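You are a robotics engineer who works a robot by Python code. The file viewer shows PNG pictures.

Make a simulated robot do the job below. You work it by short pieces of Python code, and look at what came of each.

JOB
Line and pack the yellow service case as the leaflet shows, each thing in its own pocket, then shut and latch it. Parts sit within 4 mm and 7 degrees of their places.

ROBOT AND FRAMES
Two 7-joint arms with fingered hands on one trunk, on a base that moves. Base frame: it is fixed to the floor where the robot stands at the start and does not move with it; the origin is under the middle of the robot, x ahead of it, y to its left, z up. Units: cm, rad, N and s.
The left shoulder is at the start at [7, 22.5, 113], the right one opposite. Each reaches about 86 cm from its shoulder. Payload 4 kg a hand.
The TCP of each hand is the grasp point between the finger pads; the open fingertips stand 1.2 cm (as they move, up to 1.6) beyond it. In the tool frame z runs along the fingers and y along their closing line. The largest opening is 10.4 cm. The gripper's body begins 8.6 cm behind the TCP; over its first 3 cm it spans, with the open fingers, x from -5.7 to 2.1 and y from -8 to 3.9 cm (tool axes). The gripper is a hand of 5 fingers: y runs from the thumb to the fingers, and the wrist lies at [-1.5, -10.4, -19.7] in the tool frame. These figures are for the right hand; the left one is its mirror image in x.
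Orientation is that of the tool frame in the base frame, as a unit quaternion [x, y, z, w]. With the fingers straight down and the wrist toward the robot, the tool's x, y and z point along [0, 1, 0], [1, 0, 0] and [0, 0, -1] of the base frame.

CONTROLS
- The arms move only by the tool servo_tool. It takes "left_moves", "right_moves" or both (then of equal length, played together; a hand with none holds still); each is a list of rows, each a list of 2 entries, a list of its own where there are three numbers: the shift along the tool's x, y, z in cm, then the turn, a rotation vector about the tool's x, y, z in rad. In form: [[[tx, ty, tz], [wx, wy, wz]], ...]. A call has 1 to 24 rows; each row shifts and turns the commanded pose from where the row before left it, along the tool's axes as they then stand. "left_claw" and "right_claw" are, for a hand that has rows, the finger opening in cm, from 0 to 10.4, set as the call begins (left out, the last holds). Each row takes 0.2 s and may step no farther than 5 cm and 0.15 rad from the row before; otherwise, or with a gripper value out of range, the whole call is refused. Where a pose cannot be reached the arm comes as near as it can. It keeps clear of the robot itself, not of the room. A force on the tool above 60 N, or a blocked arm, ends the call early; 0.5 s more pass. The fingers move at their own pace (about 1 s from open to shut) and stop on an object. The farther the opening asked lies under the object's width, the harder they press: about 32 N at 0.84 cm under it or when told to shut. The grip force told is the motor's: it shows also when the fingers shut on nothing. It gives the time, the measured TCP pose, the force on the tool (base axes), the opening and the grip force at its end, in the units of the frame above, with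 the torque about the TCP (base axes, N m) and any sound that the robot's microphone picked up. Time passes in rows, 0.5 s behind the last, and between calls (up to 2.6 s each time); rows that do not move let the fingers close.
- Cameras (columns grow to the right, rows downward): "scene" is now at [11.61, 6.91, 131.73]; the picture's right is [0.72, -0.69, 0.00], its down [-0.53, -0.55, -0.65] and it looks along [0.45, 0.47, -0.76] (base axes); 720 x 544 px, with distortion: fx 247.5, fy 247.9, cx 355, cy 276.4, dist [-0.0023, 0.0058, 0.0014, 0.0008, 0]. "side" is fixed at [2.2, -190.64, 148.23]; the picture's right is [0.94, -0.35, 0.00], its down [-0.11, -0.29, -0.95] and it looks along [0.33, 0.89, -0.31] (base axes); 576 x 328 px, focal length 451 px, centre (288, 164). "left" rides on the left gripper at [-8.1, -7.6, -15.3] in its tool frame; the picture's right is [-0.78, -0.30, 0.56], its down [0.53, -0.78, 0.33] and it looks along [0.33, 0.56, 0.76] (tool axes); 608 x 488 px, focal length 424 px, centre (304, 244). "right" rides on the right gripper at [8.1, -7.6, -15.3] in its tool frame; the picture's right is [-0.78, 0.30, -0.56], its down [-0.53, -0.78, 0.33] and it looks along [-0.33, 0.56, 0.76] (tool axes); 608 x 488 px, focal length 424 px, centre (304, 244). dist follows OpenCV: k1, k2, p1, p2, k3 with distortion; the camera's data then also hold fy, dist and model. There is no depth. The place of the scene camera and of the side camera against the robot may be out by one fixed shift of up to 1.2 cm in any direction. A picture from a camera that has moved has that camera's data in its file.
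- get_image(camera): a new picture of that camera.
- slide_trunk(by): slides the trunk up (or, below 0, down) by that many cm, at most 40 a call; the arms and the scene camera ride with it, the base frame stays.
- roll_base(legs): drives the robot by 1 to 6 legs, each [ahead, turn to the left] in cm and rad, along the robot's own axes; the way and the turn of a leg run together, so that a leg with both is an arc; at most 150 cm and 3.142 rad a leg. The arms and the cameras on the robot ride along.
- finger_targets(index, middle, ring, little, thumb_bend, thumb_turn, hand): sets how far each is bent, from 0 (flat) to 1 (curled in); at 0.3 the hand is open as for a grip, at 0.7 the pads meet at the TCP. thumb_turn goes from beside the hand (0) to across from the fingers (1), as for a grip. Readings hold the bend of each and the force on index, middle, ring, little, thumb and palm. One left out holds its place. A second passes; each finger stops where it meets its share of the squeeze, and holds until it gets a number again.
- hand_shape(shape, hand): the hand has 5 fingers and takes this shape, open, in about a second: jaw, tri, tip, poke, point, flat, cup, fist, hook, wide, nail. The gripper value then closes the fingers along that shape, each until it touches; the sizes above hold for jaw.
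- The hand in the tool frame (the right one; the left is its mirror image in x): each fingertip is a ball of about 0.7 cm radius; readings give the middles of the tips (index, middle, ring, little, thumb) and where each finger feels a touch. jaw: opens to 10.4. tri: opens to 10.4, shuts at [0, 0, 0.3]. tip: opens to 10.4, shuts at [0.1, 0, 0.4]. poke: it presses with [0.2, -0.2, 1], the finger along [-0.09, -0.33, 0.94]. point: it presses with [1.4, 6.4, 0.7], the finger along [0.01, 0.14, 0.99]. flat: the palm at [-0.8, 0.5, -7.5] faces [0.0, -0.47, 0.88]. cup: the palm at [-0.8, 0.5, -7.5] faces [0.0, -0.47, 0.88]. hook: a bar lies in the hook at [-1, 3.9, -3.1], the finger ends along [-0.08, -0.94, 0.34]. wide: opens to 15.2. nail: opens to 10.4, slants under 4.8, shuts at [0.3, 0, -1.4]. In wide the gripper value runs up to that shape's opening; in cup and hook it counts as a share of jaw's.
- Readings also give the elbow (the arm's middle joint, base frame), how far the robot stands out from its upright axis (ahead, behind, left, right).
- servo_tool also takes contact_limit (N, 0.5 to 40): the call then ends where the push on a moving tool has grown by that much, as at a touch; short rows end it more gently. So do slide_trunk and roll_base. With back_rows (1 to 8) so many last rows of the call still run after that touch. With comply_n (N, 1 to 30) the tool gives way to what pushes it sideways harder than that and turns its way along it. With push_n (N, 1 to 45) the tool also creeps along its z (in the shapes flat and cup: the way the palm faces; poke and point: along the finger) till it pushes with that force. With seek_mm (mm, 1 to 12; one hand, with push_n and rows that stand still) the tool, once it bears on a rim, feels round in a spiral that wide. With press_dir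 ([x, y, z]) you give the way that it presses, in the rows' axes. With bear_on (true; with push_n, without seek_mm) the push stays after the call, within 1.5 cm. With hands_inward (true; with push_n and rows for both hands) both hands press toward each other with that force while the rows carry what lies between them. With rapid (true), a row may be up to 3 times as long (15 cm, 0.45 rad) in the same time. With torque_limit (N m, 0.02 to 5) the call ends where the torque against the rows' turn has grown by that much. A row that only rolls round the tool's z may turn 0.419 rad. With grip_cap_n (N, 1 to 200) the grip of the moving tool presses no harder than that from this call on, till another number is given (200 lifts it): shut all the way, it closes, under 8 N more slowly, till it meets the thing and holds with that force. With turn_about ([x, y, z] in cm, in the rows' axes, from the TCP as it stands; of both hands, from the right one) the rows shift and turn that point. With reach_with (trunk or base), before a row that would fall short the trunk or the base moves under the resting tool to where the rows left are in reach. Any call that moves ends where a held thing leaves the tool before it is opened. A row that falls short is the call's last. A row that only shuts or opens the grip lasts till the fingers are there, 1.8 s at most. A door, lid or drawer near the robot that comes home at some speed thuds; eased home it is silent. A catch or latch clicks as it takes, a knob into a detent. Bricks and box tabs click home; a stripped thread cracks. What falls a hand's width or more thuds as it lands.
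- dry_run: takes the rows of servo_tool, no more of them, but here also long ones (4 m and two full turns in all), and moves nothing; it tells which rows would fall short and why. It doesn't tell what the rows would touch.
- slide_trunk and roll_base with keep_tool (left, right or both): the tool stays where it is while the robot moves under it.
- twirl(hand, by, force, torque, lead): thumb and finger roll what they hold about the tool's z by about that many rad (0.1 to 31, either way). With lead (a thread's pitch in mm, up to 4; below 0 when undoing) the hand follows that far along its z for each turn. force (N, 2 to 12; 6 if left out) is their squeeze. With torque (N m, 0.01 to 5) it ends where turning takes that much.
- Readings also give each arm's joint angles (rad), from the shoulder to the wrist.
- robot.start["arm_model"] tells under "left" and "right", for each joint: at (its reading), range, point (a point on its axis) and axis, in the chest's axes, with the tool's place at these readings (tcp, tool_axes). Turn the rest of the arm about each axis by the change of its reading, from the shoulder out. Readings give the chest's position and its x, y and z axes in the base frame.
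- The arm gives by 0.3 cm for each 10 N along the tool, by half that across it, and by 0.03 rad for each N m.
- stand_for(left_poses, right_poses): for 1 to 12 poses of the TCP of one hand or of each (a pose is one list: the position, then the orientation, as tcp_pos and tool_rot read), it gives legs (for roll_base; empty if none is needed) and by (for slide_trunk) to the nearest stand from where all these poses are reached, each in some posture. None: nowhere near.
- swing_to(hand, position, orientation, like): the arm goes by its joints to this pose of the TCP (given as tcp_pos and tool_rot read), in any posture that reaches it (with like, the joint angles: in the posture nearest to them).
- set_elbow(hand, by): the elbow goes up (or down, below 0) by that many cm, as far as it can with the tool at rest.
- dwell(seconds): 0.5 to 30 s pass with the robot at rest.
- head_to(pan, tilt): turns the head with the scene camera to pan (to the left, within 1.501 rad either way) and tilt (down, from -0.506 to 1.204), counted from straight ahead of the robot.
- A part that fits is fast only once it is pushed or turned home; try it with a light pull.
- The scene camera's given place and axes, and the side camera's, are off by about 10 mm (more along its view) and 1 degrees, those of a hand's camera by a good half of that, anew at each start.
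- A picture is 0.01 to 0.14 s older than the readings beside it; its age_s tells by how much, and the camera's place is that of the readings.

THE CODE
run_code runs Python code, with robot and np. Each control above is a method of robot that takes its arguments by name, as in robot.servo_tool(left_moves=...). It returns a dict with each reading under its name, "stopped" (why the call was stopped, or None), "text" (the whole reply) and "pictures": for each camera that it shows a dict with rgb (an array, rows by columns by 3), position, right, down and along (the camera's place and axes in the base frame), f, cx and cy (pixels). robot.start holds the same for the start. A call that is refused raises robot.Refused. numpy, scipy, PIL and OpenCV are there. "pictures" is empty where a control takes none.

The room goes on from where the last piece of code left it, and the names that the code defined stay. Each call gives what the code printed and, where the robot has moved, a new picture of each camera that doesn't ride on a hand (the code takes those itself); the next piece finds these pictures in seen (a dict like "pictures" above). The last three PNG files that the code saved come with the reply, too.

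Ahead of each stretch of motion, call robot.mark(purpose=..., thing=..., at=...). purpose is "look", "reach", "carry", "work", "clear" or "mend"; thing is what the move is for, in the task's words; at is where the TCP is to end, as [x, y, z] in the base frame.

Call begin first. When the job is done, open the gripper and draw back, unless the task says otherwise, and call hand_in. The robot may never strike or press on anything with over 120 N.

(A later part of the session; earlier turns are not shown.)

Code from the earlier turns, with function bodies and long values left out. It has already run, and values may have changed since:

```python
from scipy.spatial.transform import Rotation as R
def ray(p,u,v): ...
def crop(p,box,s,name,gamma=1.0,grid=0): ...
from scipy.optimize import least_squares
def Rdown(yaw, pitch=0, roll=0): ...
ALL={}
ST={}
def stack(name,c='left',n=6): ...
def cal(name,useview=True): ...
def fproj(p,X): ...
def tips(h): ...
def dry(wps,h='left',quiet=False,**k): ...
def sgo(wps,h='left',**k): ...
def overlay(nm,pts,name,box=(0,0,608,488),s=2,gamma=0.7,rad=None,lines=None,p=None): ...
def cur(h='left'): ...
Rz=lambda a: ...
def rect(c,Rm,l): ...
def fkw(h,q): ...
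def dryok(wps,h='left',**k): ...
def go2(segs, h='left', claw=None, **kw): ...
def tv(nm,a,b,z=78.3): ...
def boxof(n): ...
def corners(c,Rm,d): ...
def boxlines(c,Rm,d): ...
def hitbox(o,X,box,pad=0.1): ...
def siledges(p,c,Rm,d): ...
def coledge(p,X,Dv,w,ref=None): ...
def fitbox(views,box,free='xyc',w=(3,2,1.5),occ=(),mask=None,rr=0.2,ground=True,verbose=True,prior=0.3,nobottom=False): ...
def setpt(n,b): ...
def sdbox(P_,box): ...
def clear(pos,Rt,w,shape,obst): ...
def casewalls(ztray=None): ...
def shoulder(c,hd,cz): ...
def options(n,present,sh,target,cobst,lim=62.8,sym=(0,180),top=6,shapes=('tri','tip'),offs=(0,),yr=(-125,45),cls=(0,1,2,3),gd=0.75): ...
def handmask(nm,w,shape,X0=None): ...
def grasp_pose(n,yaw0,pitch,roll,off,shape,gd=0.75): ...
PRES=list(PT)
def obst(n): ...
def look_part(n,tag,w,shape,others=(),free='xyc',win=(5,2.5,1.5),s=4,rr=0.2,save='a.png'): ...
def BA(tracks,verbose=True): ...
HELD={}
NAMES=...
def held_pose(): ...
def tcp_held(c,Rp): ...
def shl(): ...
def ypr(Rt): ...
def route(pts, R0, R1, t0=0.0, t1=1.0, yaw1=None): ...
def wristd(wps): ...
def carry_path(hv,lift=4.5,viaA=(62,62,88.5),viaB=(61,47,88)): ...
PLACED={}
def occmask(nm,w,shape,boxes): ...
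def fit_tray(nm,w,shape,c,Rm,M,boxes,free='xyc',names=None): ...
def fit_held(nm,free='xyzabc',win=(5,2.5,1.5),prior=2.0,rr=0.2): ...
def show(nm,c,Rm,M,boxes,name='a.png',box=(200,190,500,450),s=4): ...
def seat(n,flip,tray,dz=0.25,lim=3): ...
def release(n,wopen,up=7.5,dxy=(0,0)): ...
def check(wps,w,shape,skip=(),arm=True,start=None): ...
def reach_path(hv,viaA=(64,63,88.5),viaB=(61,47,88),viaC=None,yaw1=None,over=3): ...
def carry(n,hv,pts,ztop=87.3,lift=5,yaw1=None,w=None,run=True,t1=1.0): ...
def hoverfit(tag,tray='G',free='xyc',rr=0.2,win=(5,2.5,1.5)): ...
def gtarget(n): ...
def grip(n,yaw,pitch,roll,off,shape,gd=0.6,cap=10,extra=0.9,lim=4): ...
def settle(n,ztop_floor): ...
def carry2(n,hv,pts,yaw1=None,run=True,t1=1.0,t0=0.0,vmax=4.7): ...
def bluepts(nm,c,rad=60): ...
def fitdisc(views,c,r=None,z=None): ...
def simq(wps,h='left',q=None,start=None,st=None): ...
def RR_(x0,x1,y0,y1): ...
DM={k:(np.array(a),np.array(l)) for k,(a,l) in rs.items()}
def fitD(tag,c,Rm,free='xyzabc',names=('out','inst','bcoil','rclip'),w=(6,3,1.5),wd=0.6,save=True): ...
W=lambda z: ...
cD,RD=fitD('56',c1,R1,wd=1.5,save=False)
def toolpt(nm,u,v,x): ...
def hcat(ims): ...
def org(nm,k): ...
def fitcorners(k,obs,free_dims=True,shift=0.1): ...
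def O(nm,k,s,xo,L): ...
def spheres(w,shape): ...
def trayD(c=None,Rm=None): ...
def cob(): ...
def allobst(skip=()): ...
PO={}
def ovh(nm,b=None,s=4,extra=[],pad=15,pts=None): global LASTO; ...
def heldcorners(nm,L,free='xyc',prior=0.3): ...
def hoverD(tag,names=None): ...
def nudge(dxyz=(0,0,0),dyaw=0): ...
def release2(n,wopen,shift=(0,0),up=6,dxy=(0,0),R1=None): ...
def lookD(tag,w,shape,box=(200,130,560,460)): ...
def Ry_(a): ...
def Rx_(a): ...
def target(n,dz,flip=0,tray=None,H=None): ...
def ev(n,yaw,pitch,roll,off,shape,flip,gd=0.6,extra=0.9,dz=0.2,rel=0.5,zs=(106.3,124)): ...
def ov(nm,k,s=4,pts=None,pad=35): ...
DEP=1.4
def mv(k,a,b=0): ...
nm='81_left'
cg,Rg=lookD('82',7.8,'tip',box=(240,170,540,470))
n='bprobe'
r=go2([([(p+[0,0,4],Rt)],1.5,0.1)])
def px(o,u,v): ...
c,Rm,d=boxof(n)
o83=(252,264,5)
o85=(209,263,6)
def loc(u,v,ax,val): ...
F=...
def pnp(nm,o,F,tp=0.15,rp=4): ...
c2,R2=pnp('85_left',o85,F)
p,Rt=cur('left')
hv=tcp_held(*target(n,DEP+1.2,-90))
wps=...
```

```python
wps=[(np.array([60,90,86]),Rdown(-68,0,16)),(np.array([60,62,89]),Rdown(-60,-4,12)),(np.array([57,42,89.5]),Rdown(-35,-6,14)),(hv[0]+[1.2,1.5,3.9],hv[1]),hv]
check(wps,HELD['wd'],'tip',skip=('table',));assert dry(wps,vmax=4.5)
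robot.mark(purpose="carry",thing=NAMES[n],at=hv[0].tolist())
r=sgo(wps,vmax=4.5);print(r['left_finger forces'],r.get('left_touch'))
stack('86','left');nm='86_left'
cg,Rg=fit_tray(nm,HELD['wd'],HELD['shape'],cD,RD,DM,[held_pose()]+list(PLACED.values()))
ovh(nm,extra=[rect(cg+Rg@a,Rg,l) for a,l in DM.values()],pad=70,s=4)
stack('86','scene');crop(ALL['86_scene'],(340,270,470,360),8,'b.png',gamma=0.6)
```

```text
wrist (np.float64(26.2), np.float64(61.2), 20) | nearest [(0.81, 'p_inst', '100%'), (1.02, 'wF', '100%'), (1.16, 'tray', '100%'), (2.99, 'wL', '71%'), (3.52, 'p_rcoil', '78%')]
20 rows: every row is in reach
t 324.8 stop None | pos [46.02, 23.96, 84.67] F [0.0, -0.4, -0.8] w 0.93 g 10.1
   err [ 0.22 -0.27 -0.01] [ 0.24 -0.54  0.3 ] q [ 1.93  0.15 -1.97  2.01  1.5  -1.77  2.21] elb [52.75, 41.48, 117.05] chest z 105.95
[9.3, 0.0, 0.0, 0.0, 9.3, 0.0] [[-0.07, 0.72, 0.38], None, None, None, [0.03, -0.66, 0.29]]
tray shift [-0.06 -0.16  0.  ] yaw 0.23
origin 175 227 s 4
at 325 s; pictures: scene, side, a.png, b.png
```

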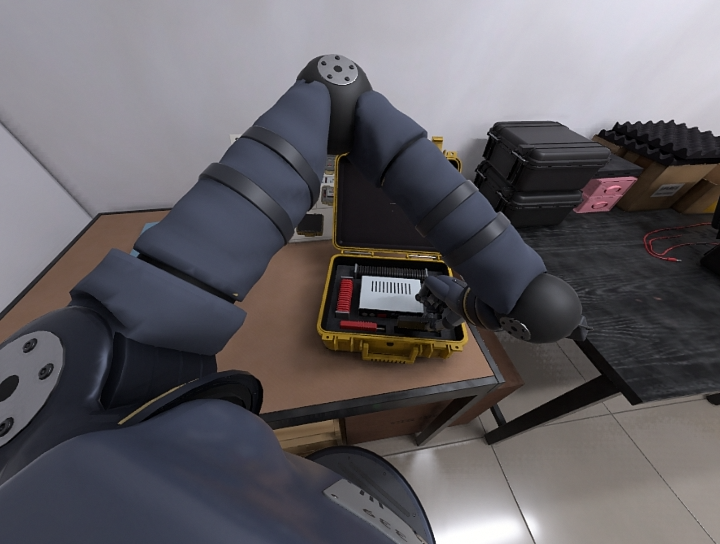

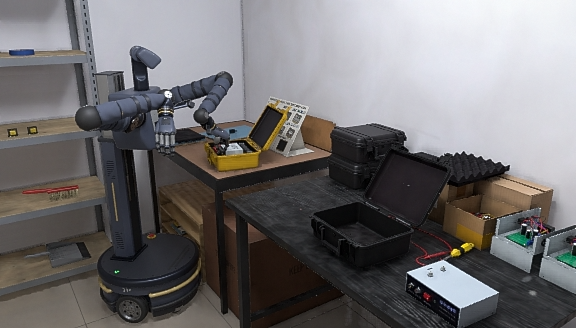

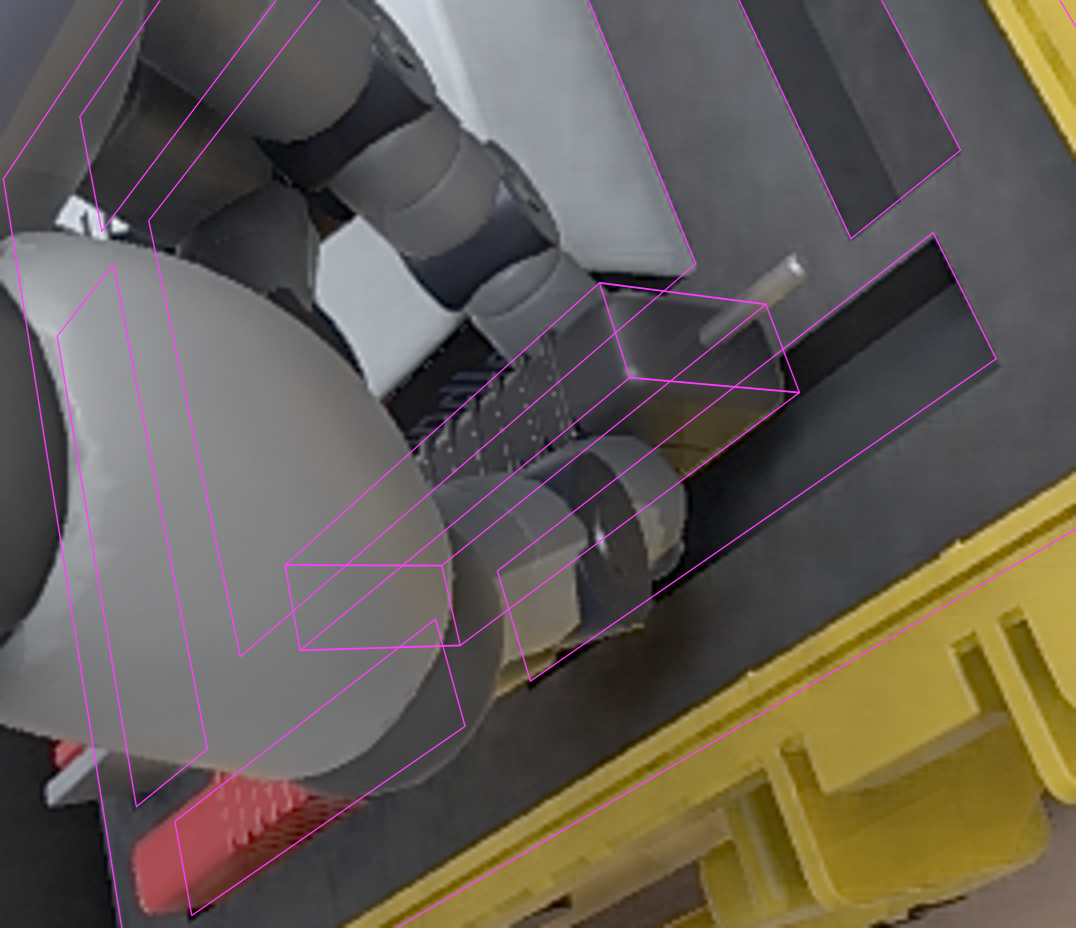

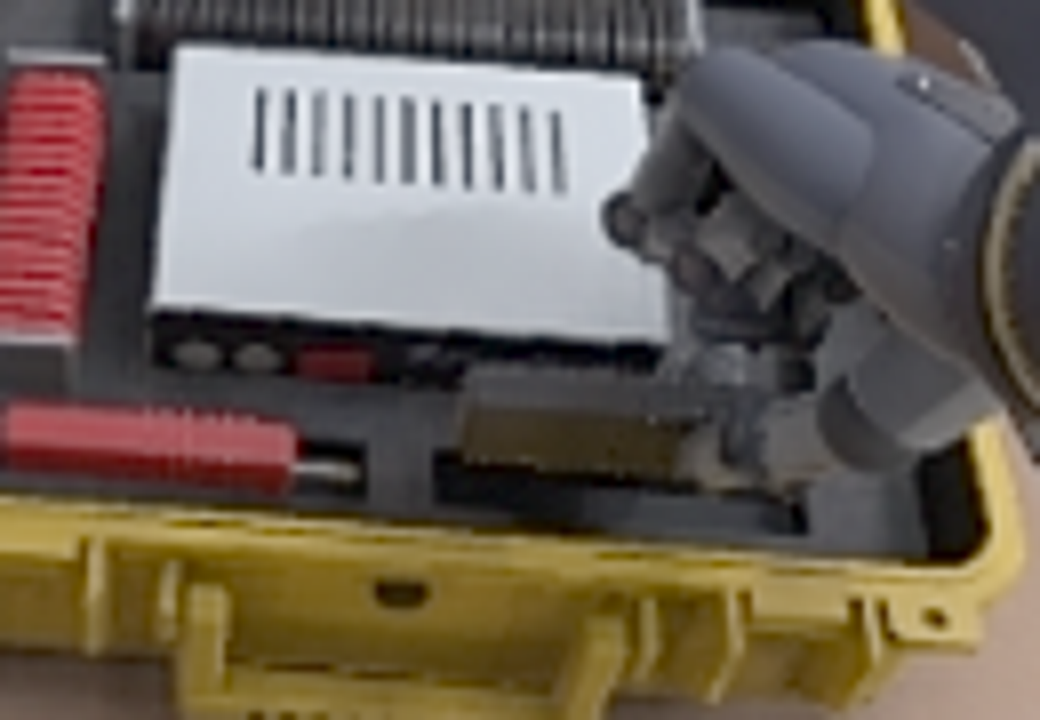

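```python
nm='86_scene'
b=fitbox([nm],PLACED['inst'],free='xy',w=(2,1.5,1.5),occ=[],ground=False,prior=0.1,rr=0.15,mask=lambda e:e[0]<410)
sh=b[0]-PLACED['inst'][0];print(sh)
c,Rm,d=held_pose()
overlay(nm,None,'b.png',box=(340,270,470,360),s=9,lines=boxlines(c-(cg-cD)+sh,Rm,d)+[rect(cD+sh+RD@a,RD,l) for a,l in DM.values()],gamma=0.5)
```

```text
c [52.89 31.37 81.8 ] ypr [-90.31   0.05  -0.  ] d [12.77  8.78  4.47] n 25 med 0.10
[-0.16  0.36  0.  ]
at 325 s; pictures: b.png
```

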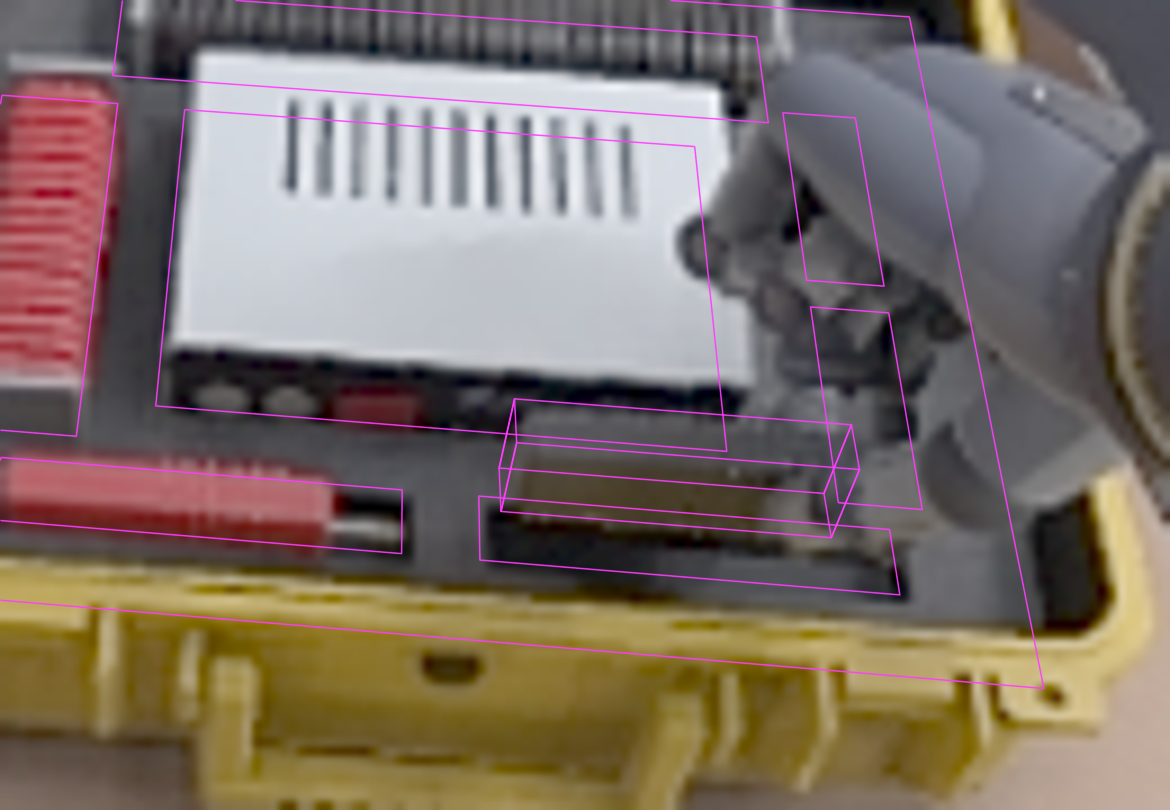

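```python
nudge((-0.03,-0.04,0))
r,dz=seat(n,-90,trayD(cg,Rg),dz=0.35,lim=2);print(r.get('left_touch'))
stack('87','left');nm='87_left';cg,Rg=fit_tray(nm,HELD['wd'],HELD['shape'],cg,Rg,DM,[held_pose()]+list(PLACED.values()))
ovh(nm,extra=[rect(cg+Rg@a,Rg,l) for a,l in DM.values()],pad=70,s=4)
c,Rm,d=held_pose();t=target(n,0,-90,trayD(cg,Rg));print(c-t[0])
stack('87','scene');crop(ALL['87_scene'],(340,270,470,360),8,'b.png',gamma=0.6)
```

```text
tips above plate [0.79 7.   0.97]
t 327.0 stop stopped in row 7 (left hand): the force on the tool changed by as much as was asked; the commanded pose now lies on the row's line, as far along as the tool got | pos [45.81, 24.15, 82.3] F [0.2, 0.2, 0.8] w 0.94 g 9.6
   err [-0.01  0.12 -0.07] [-0.39 -0.1   0.02] ff [10.5, 0.0, 0.1, 0.0, 9.4, 0.0] T [0.0, -0.01, 0.0]
part vs seat [-0.01  0.11  0.27] [-0.39 -0.1   0.02]
[[-0.09, 0.73, 0.45], None, None, None, [-0.05, -0.59, 0.24]]
tray shift [-0.15  0.01  0.  ] yaw -0.01
origin 176 227 s 4
[0.15 0.1  0.27]
at 327 s; pictures: scene, side, a.png, b.png
```

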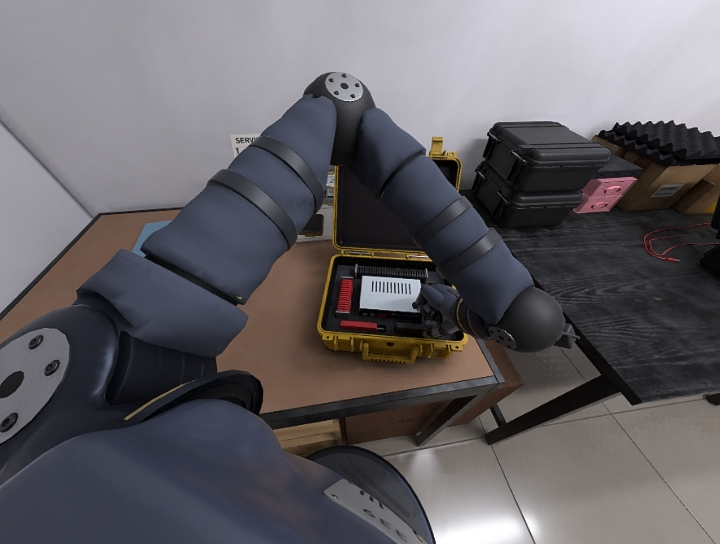

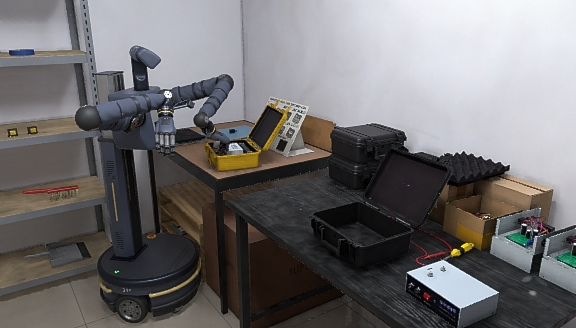

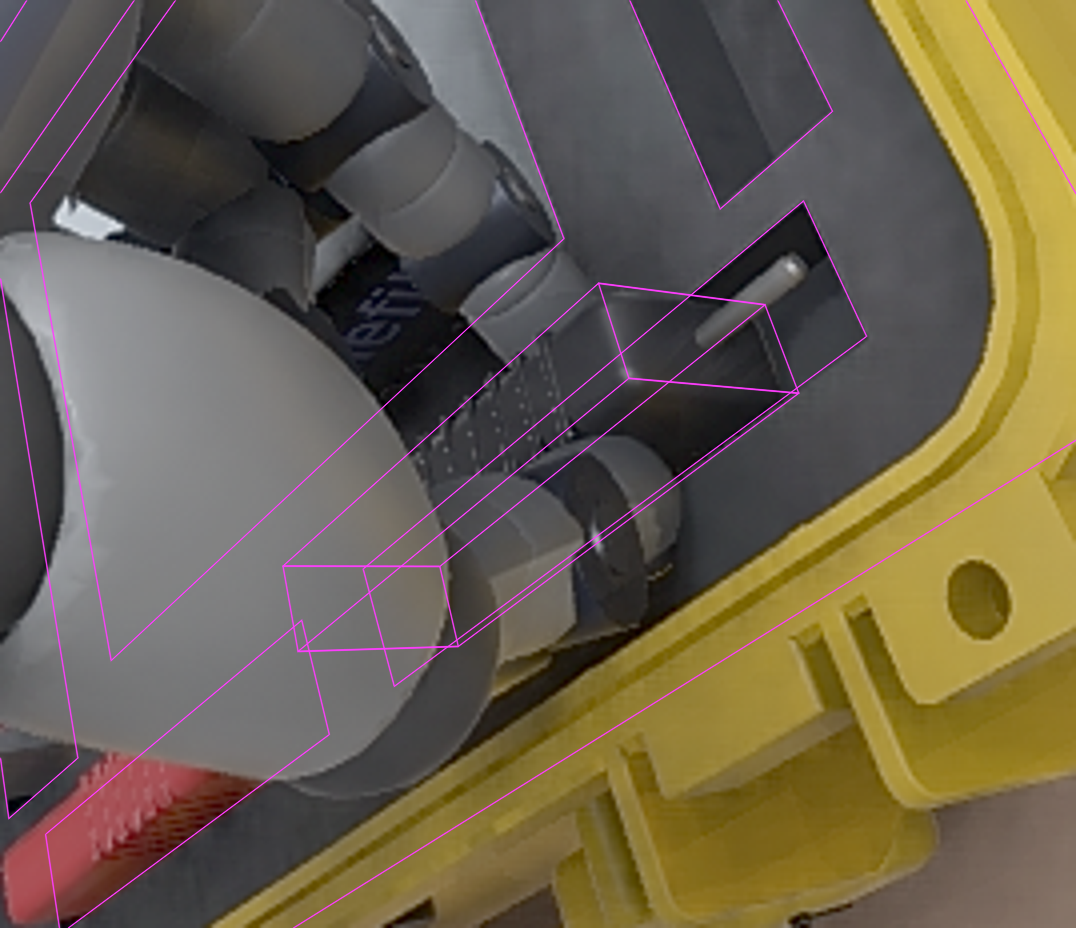

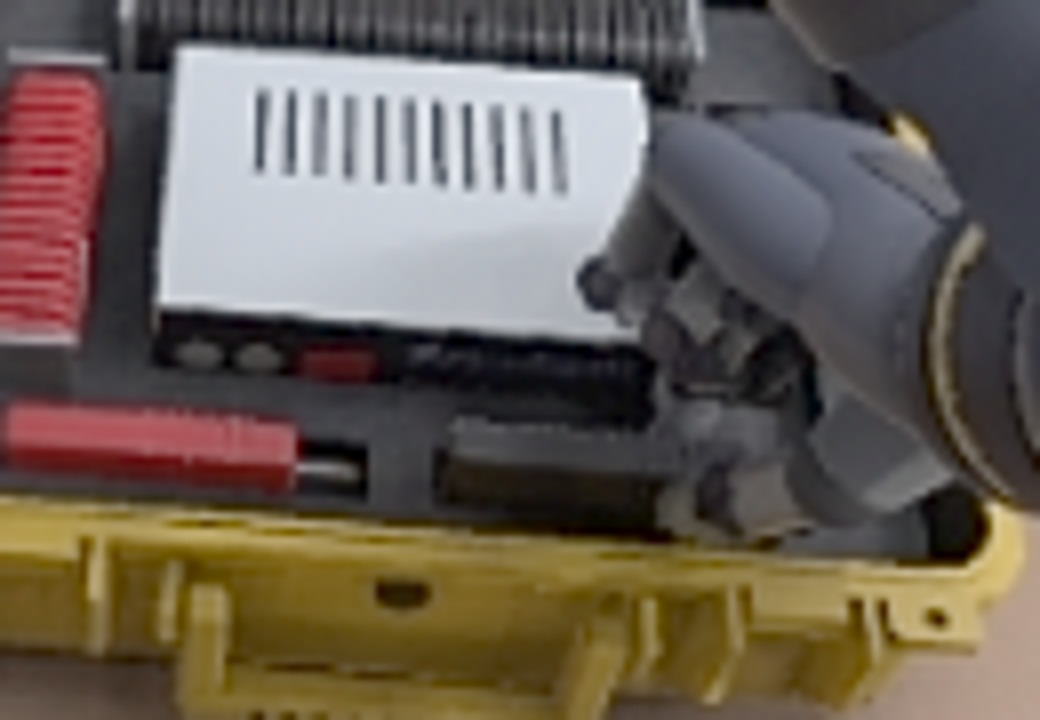

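```python
r=release2(n,1.6,shift=(0,0),up=6,dxy=(2,1),R1=Rdown(0,-3,12))
a,l=DM['bprobe'];PLACED['bprobe']=(cD+RD@(a+PO['bprobe'])+[0,0,-DEP+1.26],RD@Rz(-90),PLACED['bprobe'][2])
cg,Rg=lookD('88',1.6,'tip',box=(240,170,600,488))
n='rclip'
for pitch in(0,-3,3):
    ev(n,116,pitch,0,0,'tip',0,gd=0.52,dz=0.35,rel=0.3)
G=(116,0,0,0,'tip')
g,Rt,wd=grasp_pose(n,*G,0.52);hv=(g+[0,0,3.5],Rt);p,R0=cur('left')
wps=[(np.array([56,37,89.5]),Rdown(5,-5,5)),(np.array([60,52,89]),Rdown(35,-5,3)),(np.array([60,69,86]),Rdown(95,-2,0)),(hv[0]+[0.2,-1,1.2],Rt),hv]
check(wps,3,'tip');print(dry(wps))
```

```text
t 329.3 stop None | pos [47.84, 25.16, 88.36] F [-0.7, -1.1, -0.2] w 1.74 g 0.1
[]
tray shift [-0.1  -0.21  0.  ] yaw 0.08
rclip 116 0 0 0 tip | pick [40.6, 47.5] 1.22 mat | place [-90.   0.   0.] [40.0, 45.4] [39.8, 43.2] [(0.01, 'inst'), (0.12, 'wR'), (0.25, 'tray')]
rclip 116 -3 0 0 tip | pick [40.3, 47.1] 1.06 mat | place [-90.  -3.   0.] [40.6, 45.7] [40.4, 43.6] [(-0.07, 'wR'), (0.1, 'tray'), (0.15, 'inst')]
rclip 116 3 0 0 tip | pick [40.9, 48.0] 1.05 mat | place [-90.   3.   0.] [39.5, 45.2] [39.2, 42.9] [(-0.14, 'inst'), (0.1, 'tray'), (0.25, 'wR')]
wrist (np.float64(29.3), np.float64(40.1), 19) | nearest [(2.6, 'rclip', '100%'), (3.06, 'p_inst', '0%'), (4.19, 'lid', '33%'), (4.42, 'wL', '30%'), (4.43, 'wF', '0%')]
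19 rows: left hand would fall short: row 12, 13, 14, 15, 16 (row 12: joint 3, 6 at its end (1 is at the shoulder); short by 1.7 cm and 0.105 rad; another posture of the arm reaches the last pose; with reach_with the robot looks for a place from which the rows are in reach)
False
at 329 s; pictures: scene, side, a.png
```

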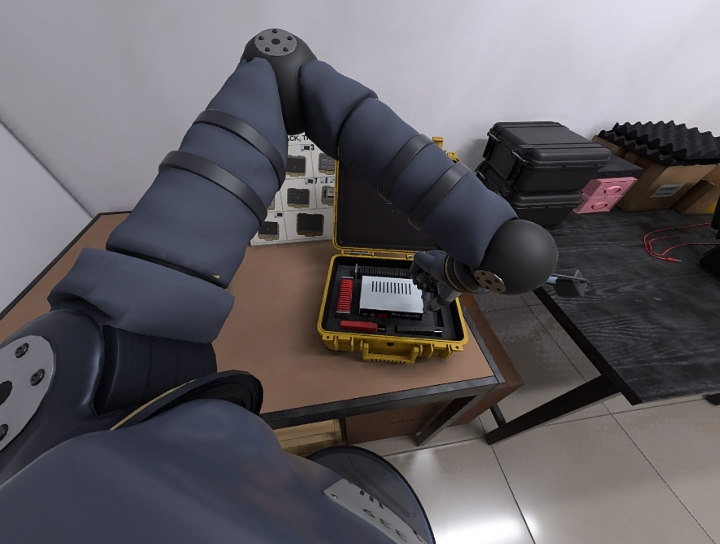

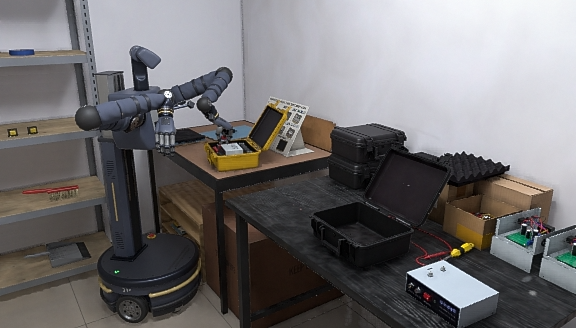

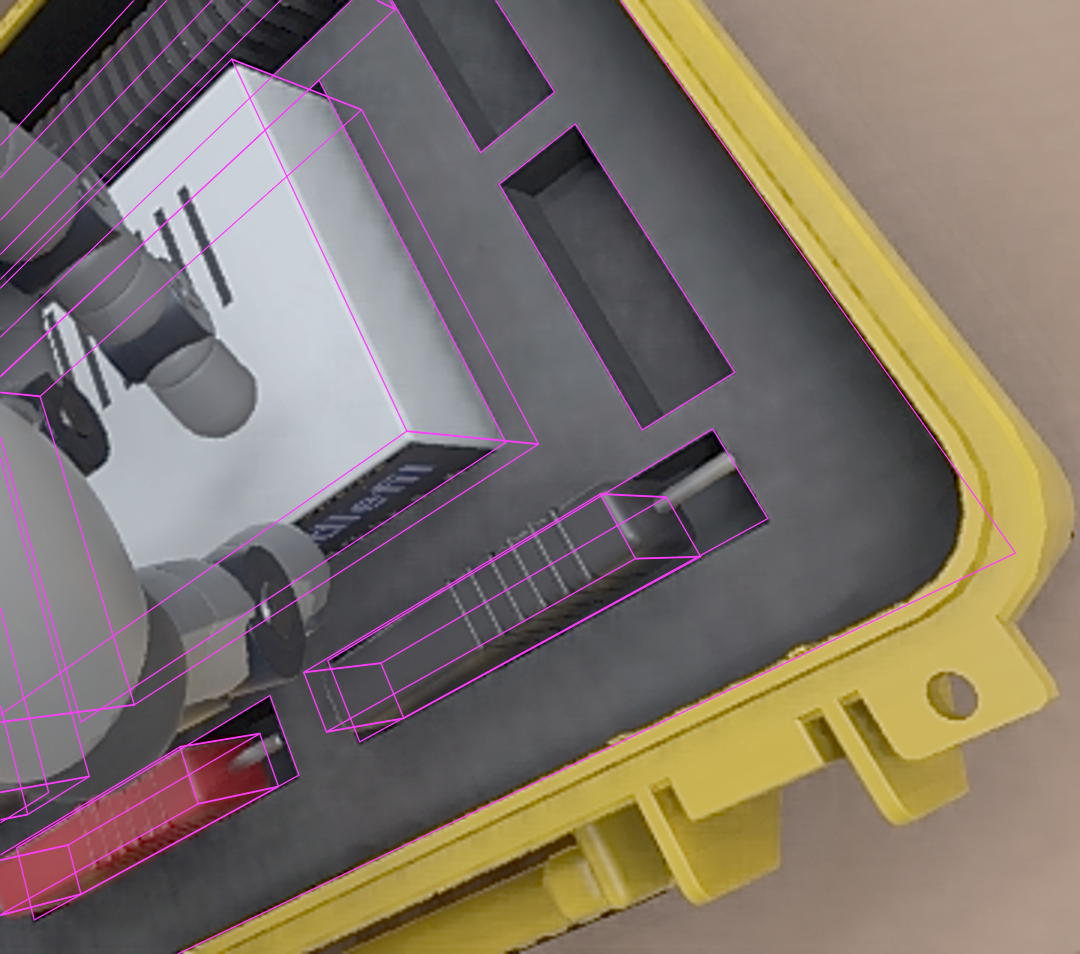

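```python
for name,wps in dict(
 a=[(np.array([56,37,89.5]),Rdown(0,-5,5)),(np.array([60,54,89]),Rdown(20,-5,0)),(np.array([60,71,85]),Rdown(75,-2,-3)),(hv[0]+[0.2,-0.3,1.0],Rdown(108,0,0)),hv],
 b=[(np.array([56,37,89.5]),Rdown(0,-5,5)),(np.array([60,54,88]),Rdown(20,-5,0)),(np.array([59.5,73,83.5]),Rdown(75,-2,-3)),hv],
 ).items():
    print(name);check(wps,3,'tip');print(dry(wps+[(g,Rt)]));q=simq(wps+[(g,Rt)])
```

```text
a
wrist (np.float64(27.4), np.float64(40.1), 22) | nearest [(2.6, 'rclip', '100%'), (3.06, 'p_inst', '0%'), (4.22, 'lid', '30%'), (4.43, 'wF', '0%'), (4.45, 'wL', '28%')]
22 rows: every row is in reach
True
[48. 25. 88.] [-0. -3. 12.] [ 2.    0.33 -1.89  2.11  1.47 -1.72  2.15] 0.0
[55. 34. 89.] [ 0. -5.  6.] [ 2.07  0.79 -1.97  2.28  1.32 -1.62  1.92] 0.0
[59. 47. 89.] [12. -5.  2.] [ 2.16  1.32 -2.05  2.38  1.18 -1.66  1.72] 0.0
[60. 58. 89.] [30. -4. -0.] [ 2.18  1.67 -2.03  2.38  1.07 -1.8   1.67] 0.0
[60. 66. 87.] [53. -3. -1.] [ 2.15  1.82 -2.03  2.33  0.96 -1.93  1.83] 0.0
[60. 71. 85.] [76. -2. -3.] [ 2.04  1.86 -1.99  2.22  0.94 -1.99  2.1 ] 0.0
[59. 75. 84.] [98. -1. -1.] [ 1.56  1.79 -1.65  2.05  1.13 -1.99  2.43] 0.0
[59. 76. 81.] [117.   0.   0.] [ 1.29  1.73 -1.51  1.91  1.28 -1.95  2.72] 0.0
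[59. 76. 78.] [117.   0.   0.] [ 1.27  1.71 -1.55  1.89  1.27 -1.88  2.74] 0.0
b
wrist (np.float64(27.3), np.float64(40.1), 21) | nearest [(2.6, 'rclip', '100%'), (3.06, 'p_inst', '0%'), (3.96, 'lid', '30%'), (4.12, 'wL', '28%'), (4.43, 'wF', '0%')]
22 rows: every row is in reach
True
[48. 25. 88.] [-0. -3. 12.] [ 2.    0.33 -1.89  2.11  1.47 -1.72  2.15] 0.0
[55. 34. 89.] [ 0. -5.  6.] [ 2.07  0.79 -1.97  2.28  1.32 -1.62  1.92] 0.0
[59. 47. 89.] [12. -5.  2.] [ 2.15  1.32 -2.06  2.38  1.17 -1.65  1.73] 0.0
[60. 58. 87.] [30. -4. -0.] [ 2.15  1.7  -2.04  2.39  1.03 -1.77  1.66] 0.0
[60. 68. 85.] [53. -3. -1.] [ 2.12  1.9  -2.03  2.33  0.89 -1.87  1.77] 0.0
[59. 73. 83.] [76. -2. -3.] [ 2.12  1.95 -2.07  2.22  0.85 -1.97  2.02] 0.0
[59. 76. 83.] [98. -1. -1.] [ 1.7   1.82 -1.78  2.06  1.09 -1.99  2.42] 0.0
[59. 76. 80.] [117.   0.   0.] [ 1.35  1.73 -1.56  1.91  1.28 -1.96  2.71] 0.0
[59. 76. 78.] [117.   0.   0.] [ 1.33  1.71 -1.61  1.89  1.27 -1.89  2.74] 0.0
at 329 s; pictures: scene, side
```

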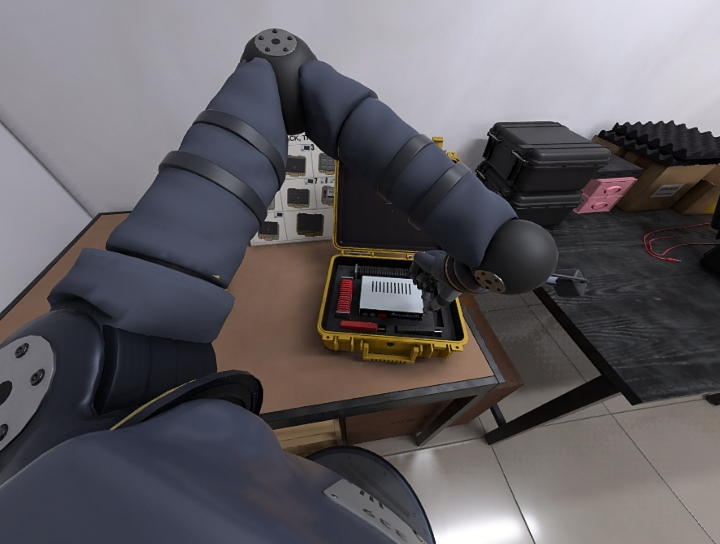

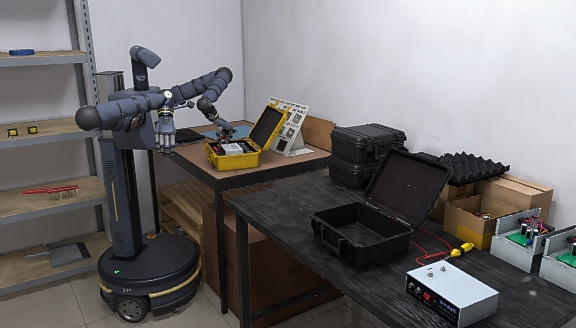

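```python
G=(116,0,-7,0,'tip');ev(n,*G,0,gd=0.52,dz=0.35,rel=0.3)
g,Rt,wd=grasp_pose(n,*G,0.52);hv=(g+[0,0,3.3],Rt)
wps=[(np.array([56,37,89.5]),Rdown(0,-5,5)),(np.array([60,54,89]),Rdown(20,-5,-2)),(np.array([60,71,85]),Rdown(75,-3,-8)),(hv[0]+[0.2,-0.3,1.0],Rdown(108,0,-7)),hv]
check(wps,3,'tip');assert dry(wps+[(g,Rt)])
robot.mark(purpose="reach",thing=NAMES[n],at=g.tolist())
r=sgo(wps,claw=wd+1.3)
look_part(n,'89',wd+1.3,'tip',win=(4,2,1.5))
ovh('89_left',boxof(n),s=5,pts=tips('left')[[0,4]],pad=55)
c,Rm,d=boxof(n);print((tips('left')[[0,4]]-c)@Rm)
```

```text
rclip 116 0 -7 0 tip | pick [38.3, 45.7] 1.22 mat | place [-90.   0.  -7.] [42.1, 47.3] [41.8, 45.2] [(0.01, 'inst'), (0.13, 'wR'), (0.25, 'tray')]
wrist (np.float64(27.0), np.float64(37.8), 22) | nearest [(2.44, 'rclip', '100%'), (3.06, 'p_inst', '0%'), (4.27, 'lid', '30%'), (4.43, 'wF', '0%'), (4.45, 'wL', '28%')]
22 rows: every row is in reach
t 334.1 stop None | pos [59.01, 76.58, 81.81] F [0.1, -0.5, 0.0] w 2.83 g 0.0
   err [0.22 0.01 0.15] [ 0.4   0.   -0.13] q [ 1.63  1.77 -1.78  2.    1.16 -2.01  2.78] elb [36.97, 84.81, 105.41] chest z 106.02
  c [58.81 76.42 77.19] ypr [-154.01    0.      0.  ] d [3.42 1.46 2.54] n 24 med 0.34
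rclip moved by [-0.08  0.06 -0.56]
origin 253 260 s 5
[[-0.24 -1.94  4.21]
 [-0.26  2.43  4.27]]
at 334 s; pictures: scene, side, a.png
```

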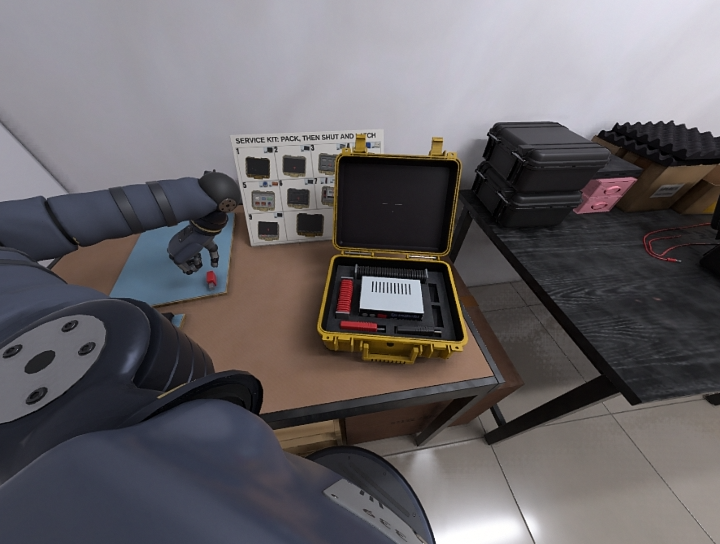

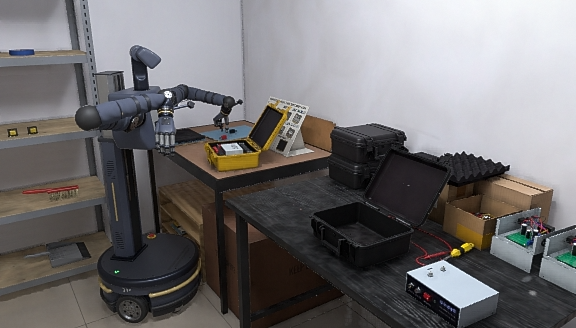

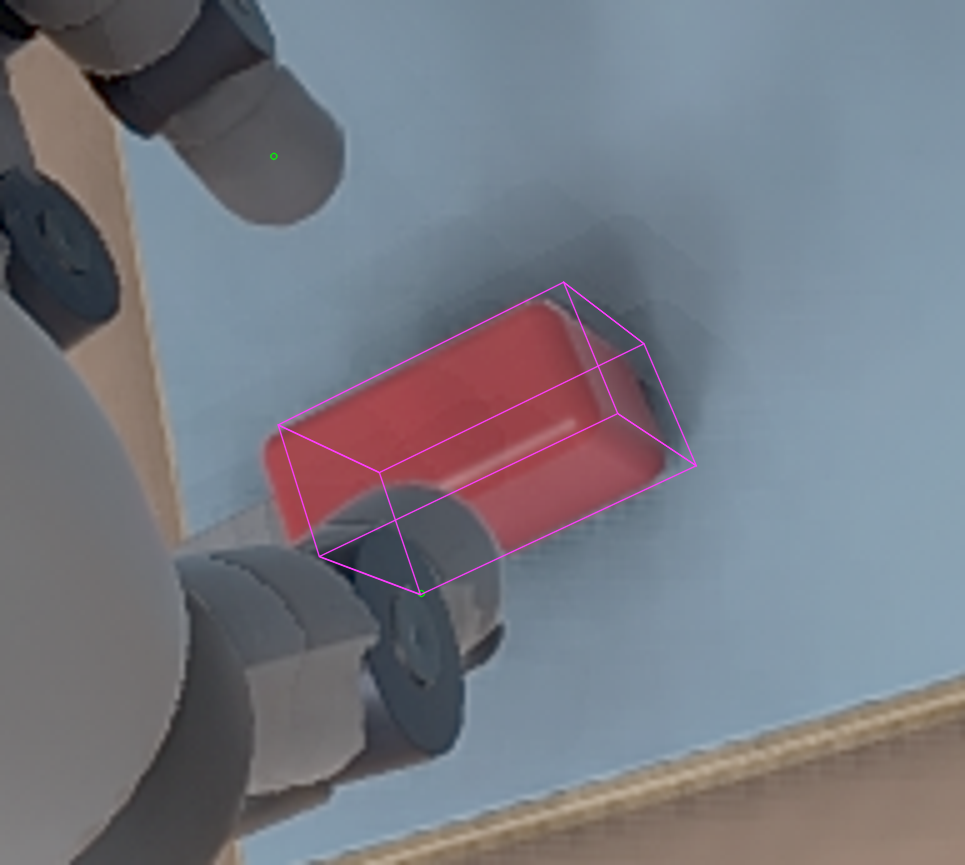

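```python
mv(n,0.25,0.0);G=(116,0,-7,0.2,'tip')
ok=grip(n,*G,gd=0.55,extra=1.3,cap=9,lim=3);print(ok,HELD['t'],ST['left_fingertips'])
stack('90','left');fit_held('90_left',free='xyc',prior=1.0,rr=0.25,win=(3,2,1.5));ovh('90_left',s=5,pts=tips('left')[[0,4]],pad=45)
if ok:
    PRES.remove(n)
    hv=tcp_held(*target(n,DEP+1.2,0));p,Rt=cur('left');print(hv[0],ypr(hv[1]))
    wps=[(p+[0,0,2.5],Rt),(np.array([60,73,84]),Rdown(80,-2,-8)),(np.array([60.5,60,88]),Rdown(20,-4,-5)),(np.array([58.5,44,89.5]),Rdown(-35,-2,-5)),(np.array([56.5,28,89]),Rdown(-80,0,-6)),(hv[0]+[0.2,0.5,3],hv[1]),hv]
    check(wps,HELD['wd'],'tip',skip=('table',));print(dry(wps))
```

```text
clearance (np.float64(12.31970373680351), 'bclip')
t 336.0 stop None | pos [58.33, 76.44, 78.26] F [0.5, 0.1, 0.5] w 2.83 g 0.0
   err [-0.03  0.27 -0.13] [-0.17 -0.09  0.22] ff [0.1, 0.0, 0.1, 0.0, 0.0, 0.0] T [0.02, 0.02, 0.0]
t 337.5 stop None | pos [58.32, 76.44, 78.29] F [-0.4, 1.2, 0.2] w 1.21 g 8.6
  ff [8.3, 0.1, 0.1, 0.0, 8.3, 0.0] tips [[-0.14, 1.26, 0.37], [0.97, -0.25, -5.27], [0.08, -1.48, 0.25]] [[-0.12, 0.67, 0.38], None, None, None, [-0.05, -0.87, 0.26]]
True [-0.04 -0.06  0.98] [[-0.14, 1.26, 0.37], [0.97, -0.25, -5.27], [2.48, -0.76, -6.12], [3.63, -0.79, -6.6], [0.08, -1.48, 0.25]]
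  c [58.5  76.52 77.19] ypr [-157.13    0.      0.  ] d [3.42 1.46 2.54] n 15 med 0.13
held shift [-0.    0.03  0.  ] rot [-0.   -0.   -3.11]
origin 235 250 s 5
[55.66 21.1  84.6 ] [-86.98  -0.2   -6.93]
wrist (np.float64(27.0), np.float64(41.6), 31) | nearest [(1.15, 'p_inst', '100%'), (1.2, 'tray', '100%'), (1.28, 'wR', '100%'), (1.78, 'p_bcoil', '98%'), (3.44, 'wL', '65%')]
7 rows: every row is in reach
True
at 338 s; pictures: scene, side, a.png
```

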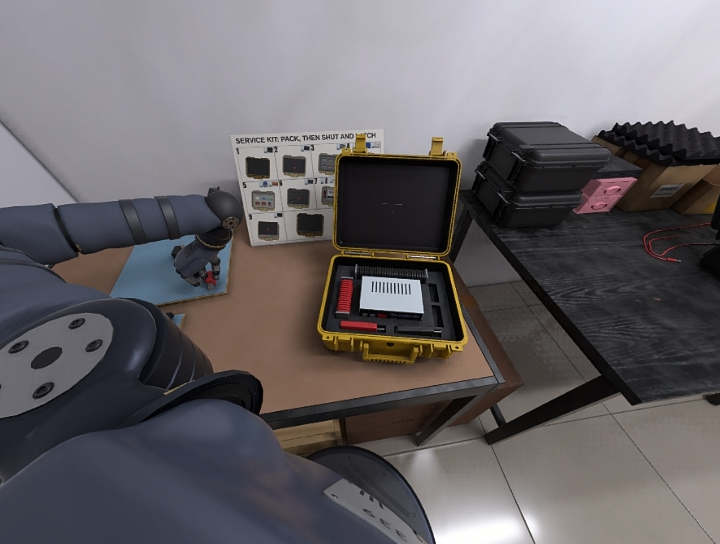

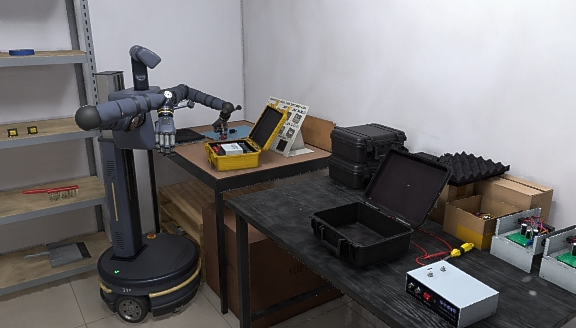

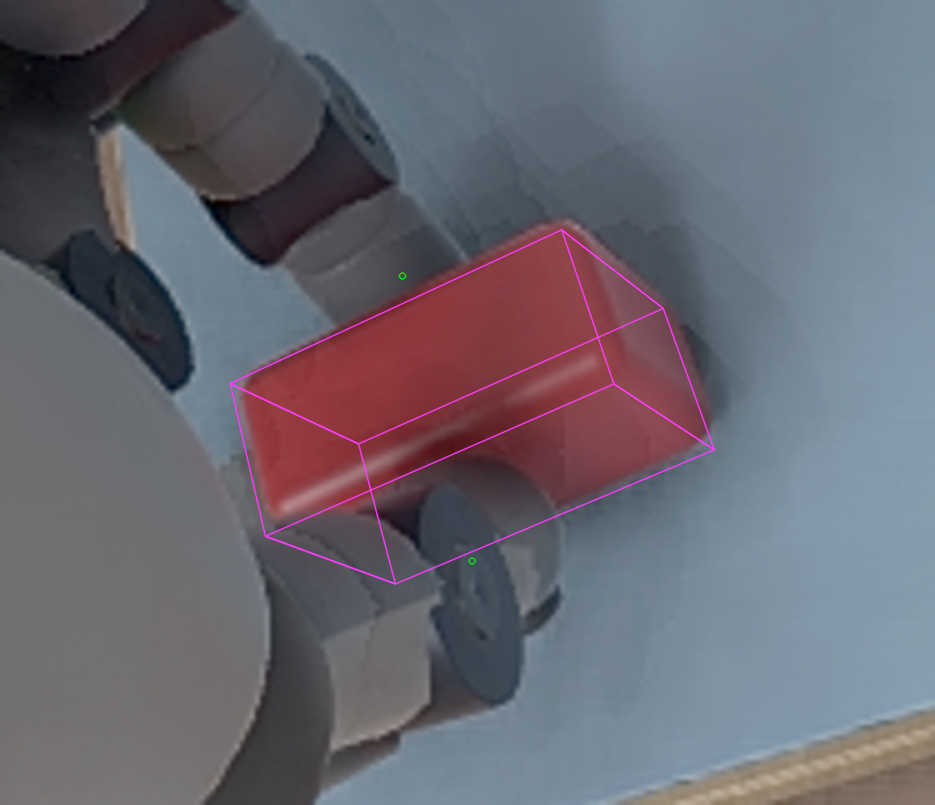

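```python
HELD['t']+=np.array([-0.1,0.08,0]);nudge((0,0,0),1.8)
hv=tcp_held(*target(n,DEP+1.2,0));wps[-2]=(hv[0]+[0.2,0.5,3],hv[1]);wps[-1]=hv
robot.mark(purpose="carry",thing=NAMES[n],at=hv[0].tolist())
r=sgo(wps,wmax=0.14);print(r['left_finger forces'],r.get('left_touch'))
stack('91','left');nm='91_left'
fit_held(nm,free='xyc',prior=1.0,rr=0.25,win=(2,1.5))
cg,Rg=fit_tray(nm,HELD['wd'],HELD['shape'],cD,RD,DM,[held_pose()]+list(PLACED.values()))
ovh(nm,extra=[rect(cg+Rg@a,Rg,l) for a,l in DM.values()],pad=70,s=4)
```

```text
t 342.8 stop None | pos [57.38, 36.37, 89.53] F [0.1, -0.5, -0.8] w 1.2 g 8.3
t 344.5 stop None | pos [55.59, 20.96, 84.7] F [-0.6, 0.3, 0.2] w 1.2 g 8.7
   err [-0.13 -0.14  0.05] [-0.1   0.4  -0.34] q [ 1.51  0.83 -1.56  1.84  1.67 -0.91 -0.03] elb [56.45, 62.39, 105.0] chest z 106.13
[8.2, 0.0, 0.0, 0.0, 8.1, 0.0] [[-0.12, 0.77, 0.4], None, None, None, [-0.02, -0.93, 0.33]]
  c [55.38 20.95 83.68] ypr [-1.97 -0.11  0.35] d [3.42 1.46 2.54] n 16 med 0.23
held shift [ 0.03 -0.03  0.  ] rot [ 0.   -0.   -1.32]
tray shift [-0.08 -0.04  0.  ] yaw 0.22
origin 211 222 s 4
at 344 s; pictures: scene, side, a.png
```

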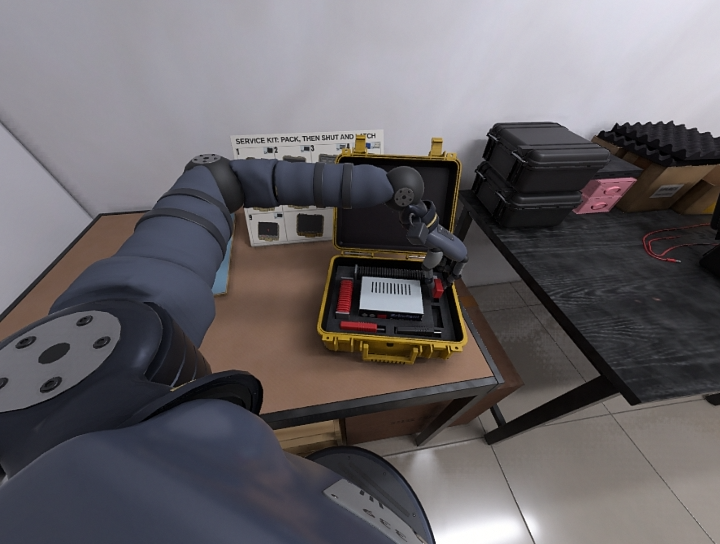

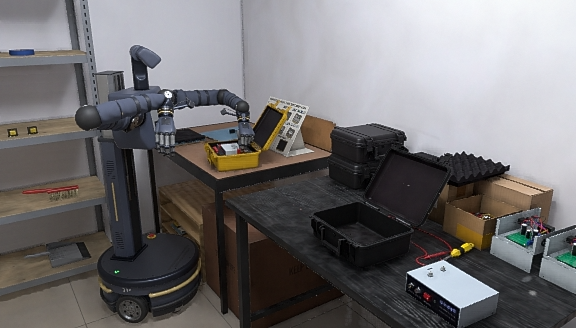

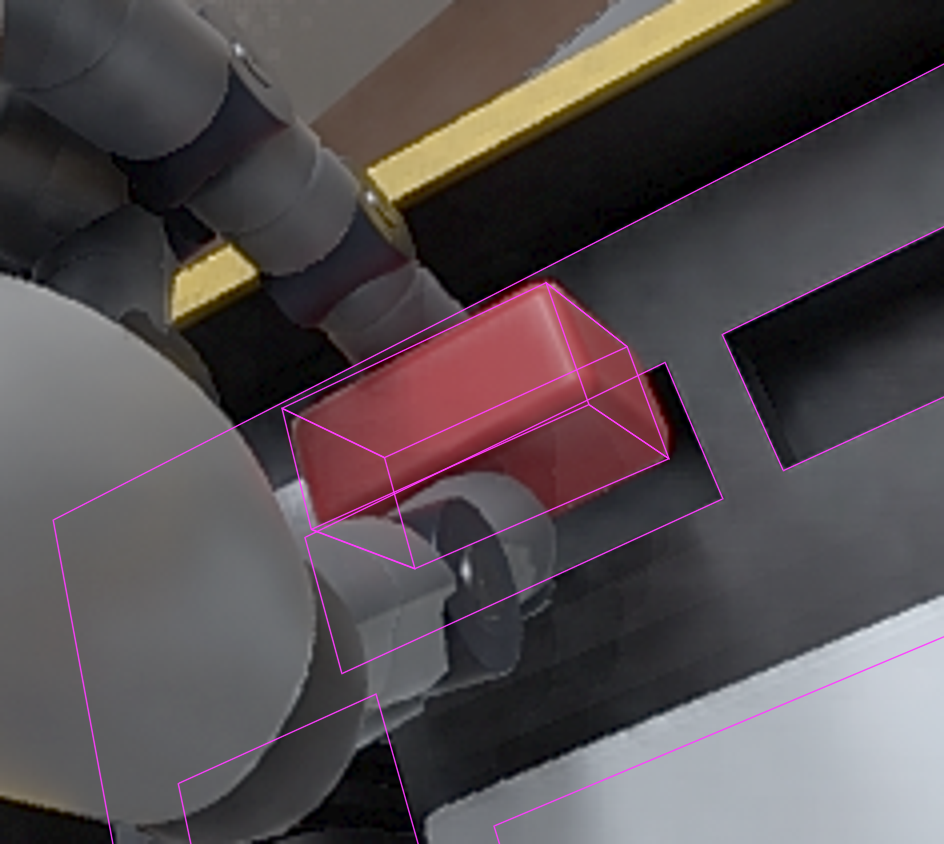

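```python
import inspect
print(cur('left'), n, cg, ypr(Rg) if 'ypr' in globals() else Rg)
```

```text
(array([55.63, 21.03, 84.63]), array([[ 0.99,  0.02, -0.13],
       [ 0.02, -1.  , -0.  ],
       [-0.13, -0.  , -0.99]])) rclip [52.97 31.02 81.16] [ 89.91  -0.   179.95]
at 344 s; pictures: none, as the robot has not moved
```

```python
nudge((-0.08,0,0),1.2)
r,dzl=seat(n,0,trayD(cg,Rg),dz=0.35,lim=2)
print(r['stopped'],dzl,r['left_finger forces'],r.get('left_touch'),r['left_gripper_width'])
stack('92','left');ovh('92_left')
```

```text
tips above plate [0.82 6.91 0.91]
t 346.4 stop stopped in row 7 (left hand): the force on the tool changed by as much as was asked; the commanded pose now lies on the row's line, as far along as the tool got | pos [55.61, 21.07, 82.89] F [0.5, -2.3, -0.7] w 1.2 g 9.2
   err [-0.08 -0.17  0.56] [-0.14 -0.15 -0.15] ff [9.2, 0.1, 0.0, 0.0, 7.6, 0.1] T [-0.03, -0.01, -0.01]
part vs seat [-0.08 -0.17  0.91] [-0.14 -0.15 -0.15]
stopped in row 7 (left hand): the force on the tool changed by as much as was asked; the commanded pose now lies on the row's line, as far along as the tool got 0.9121211729834329 [9.2, 0.1, 0.0, 0.0, 7.6, 0.1] [[-0.12, 0.8, 0.36], None, None, None, [-0.01, -0.85, 0.27]] 1.2
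origin 267 275 s 4
at 346 s; pictures: scene, side, a.png
```

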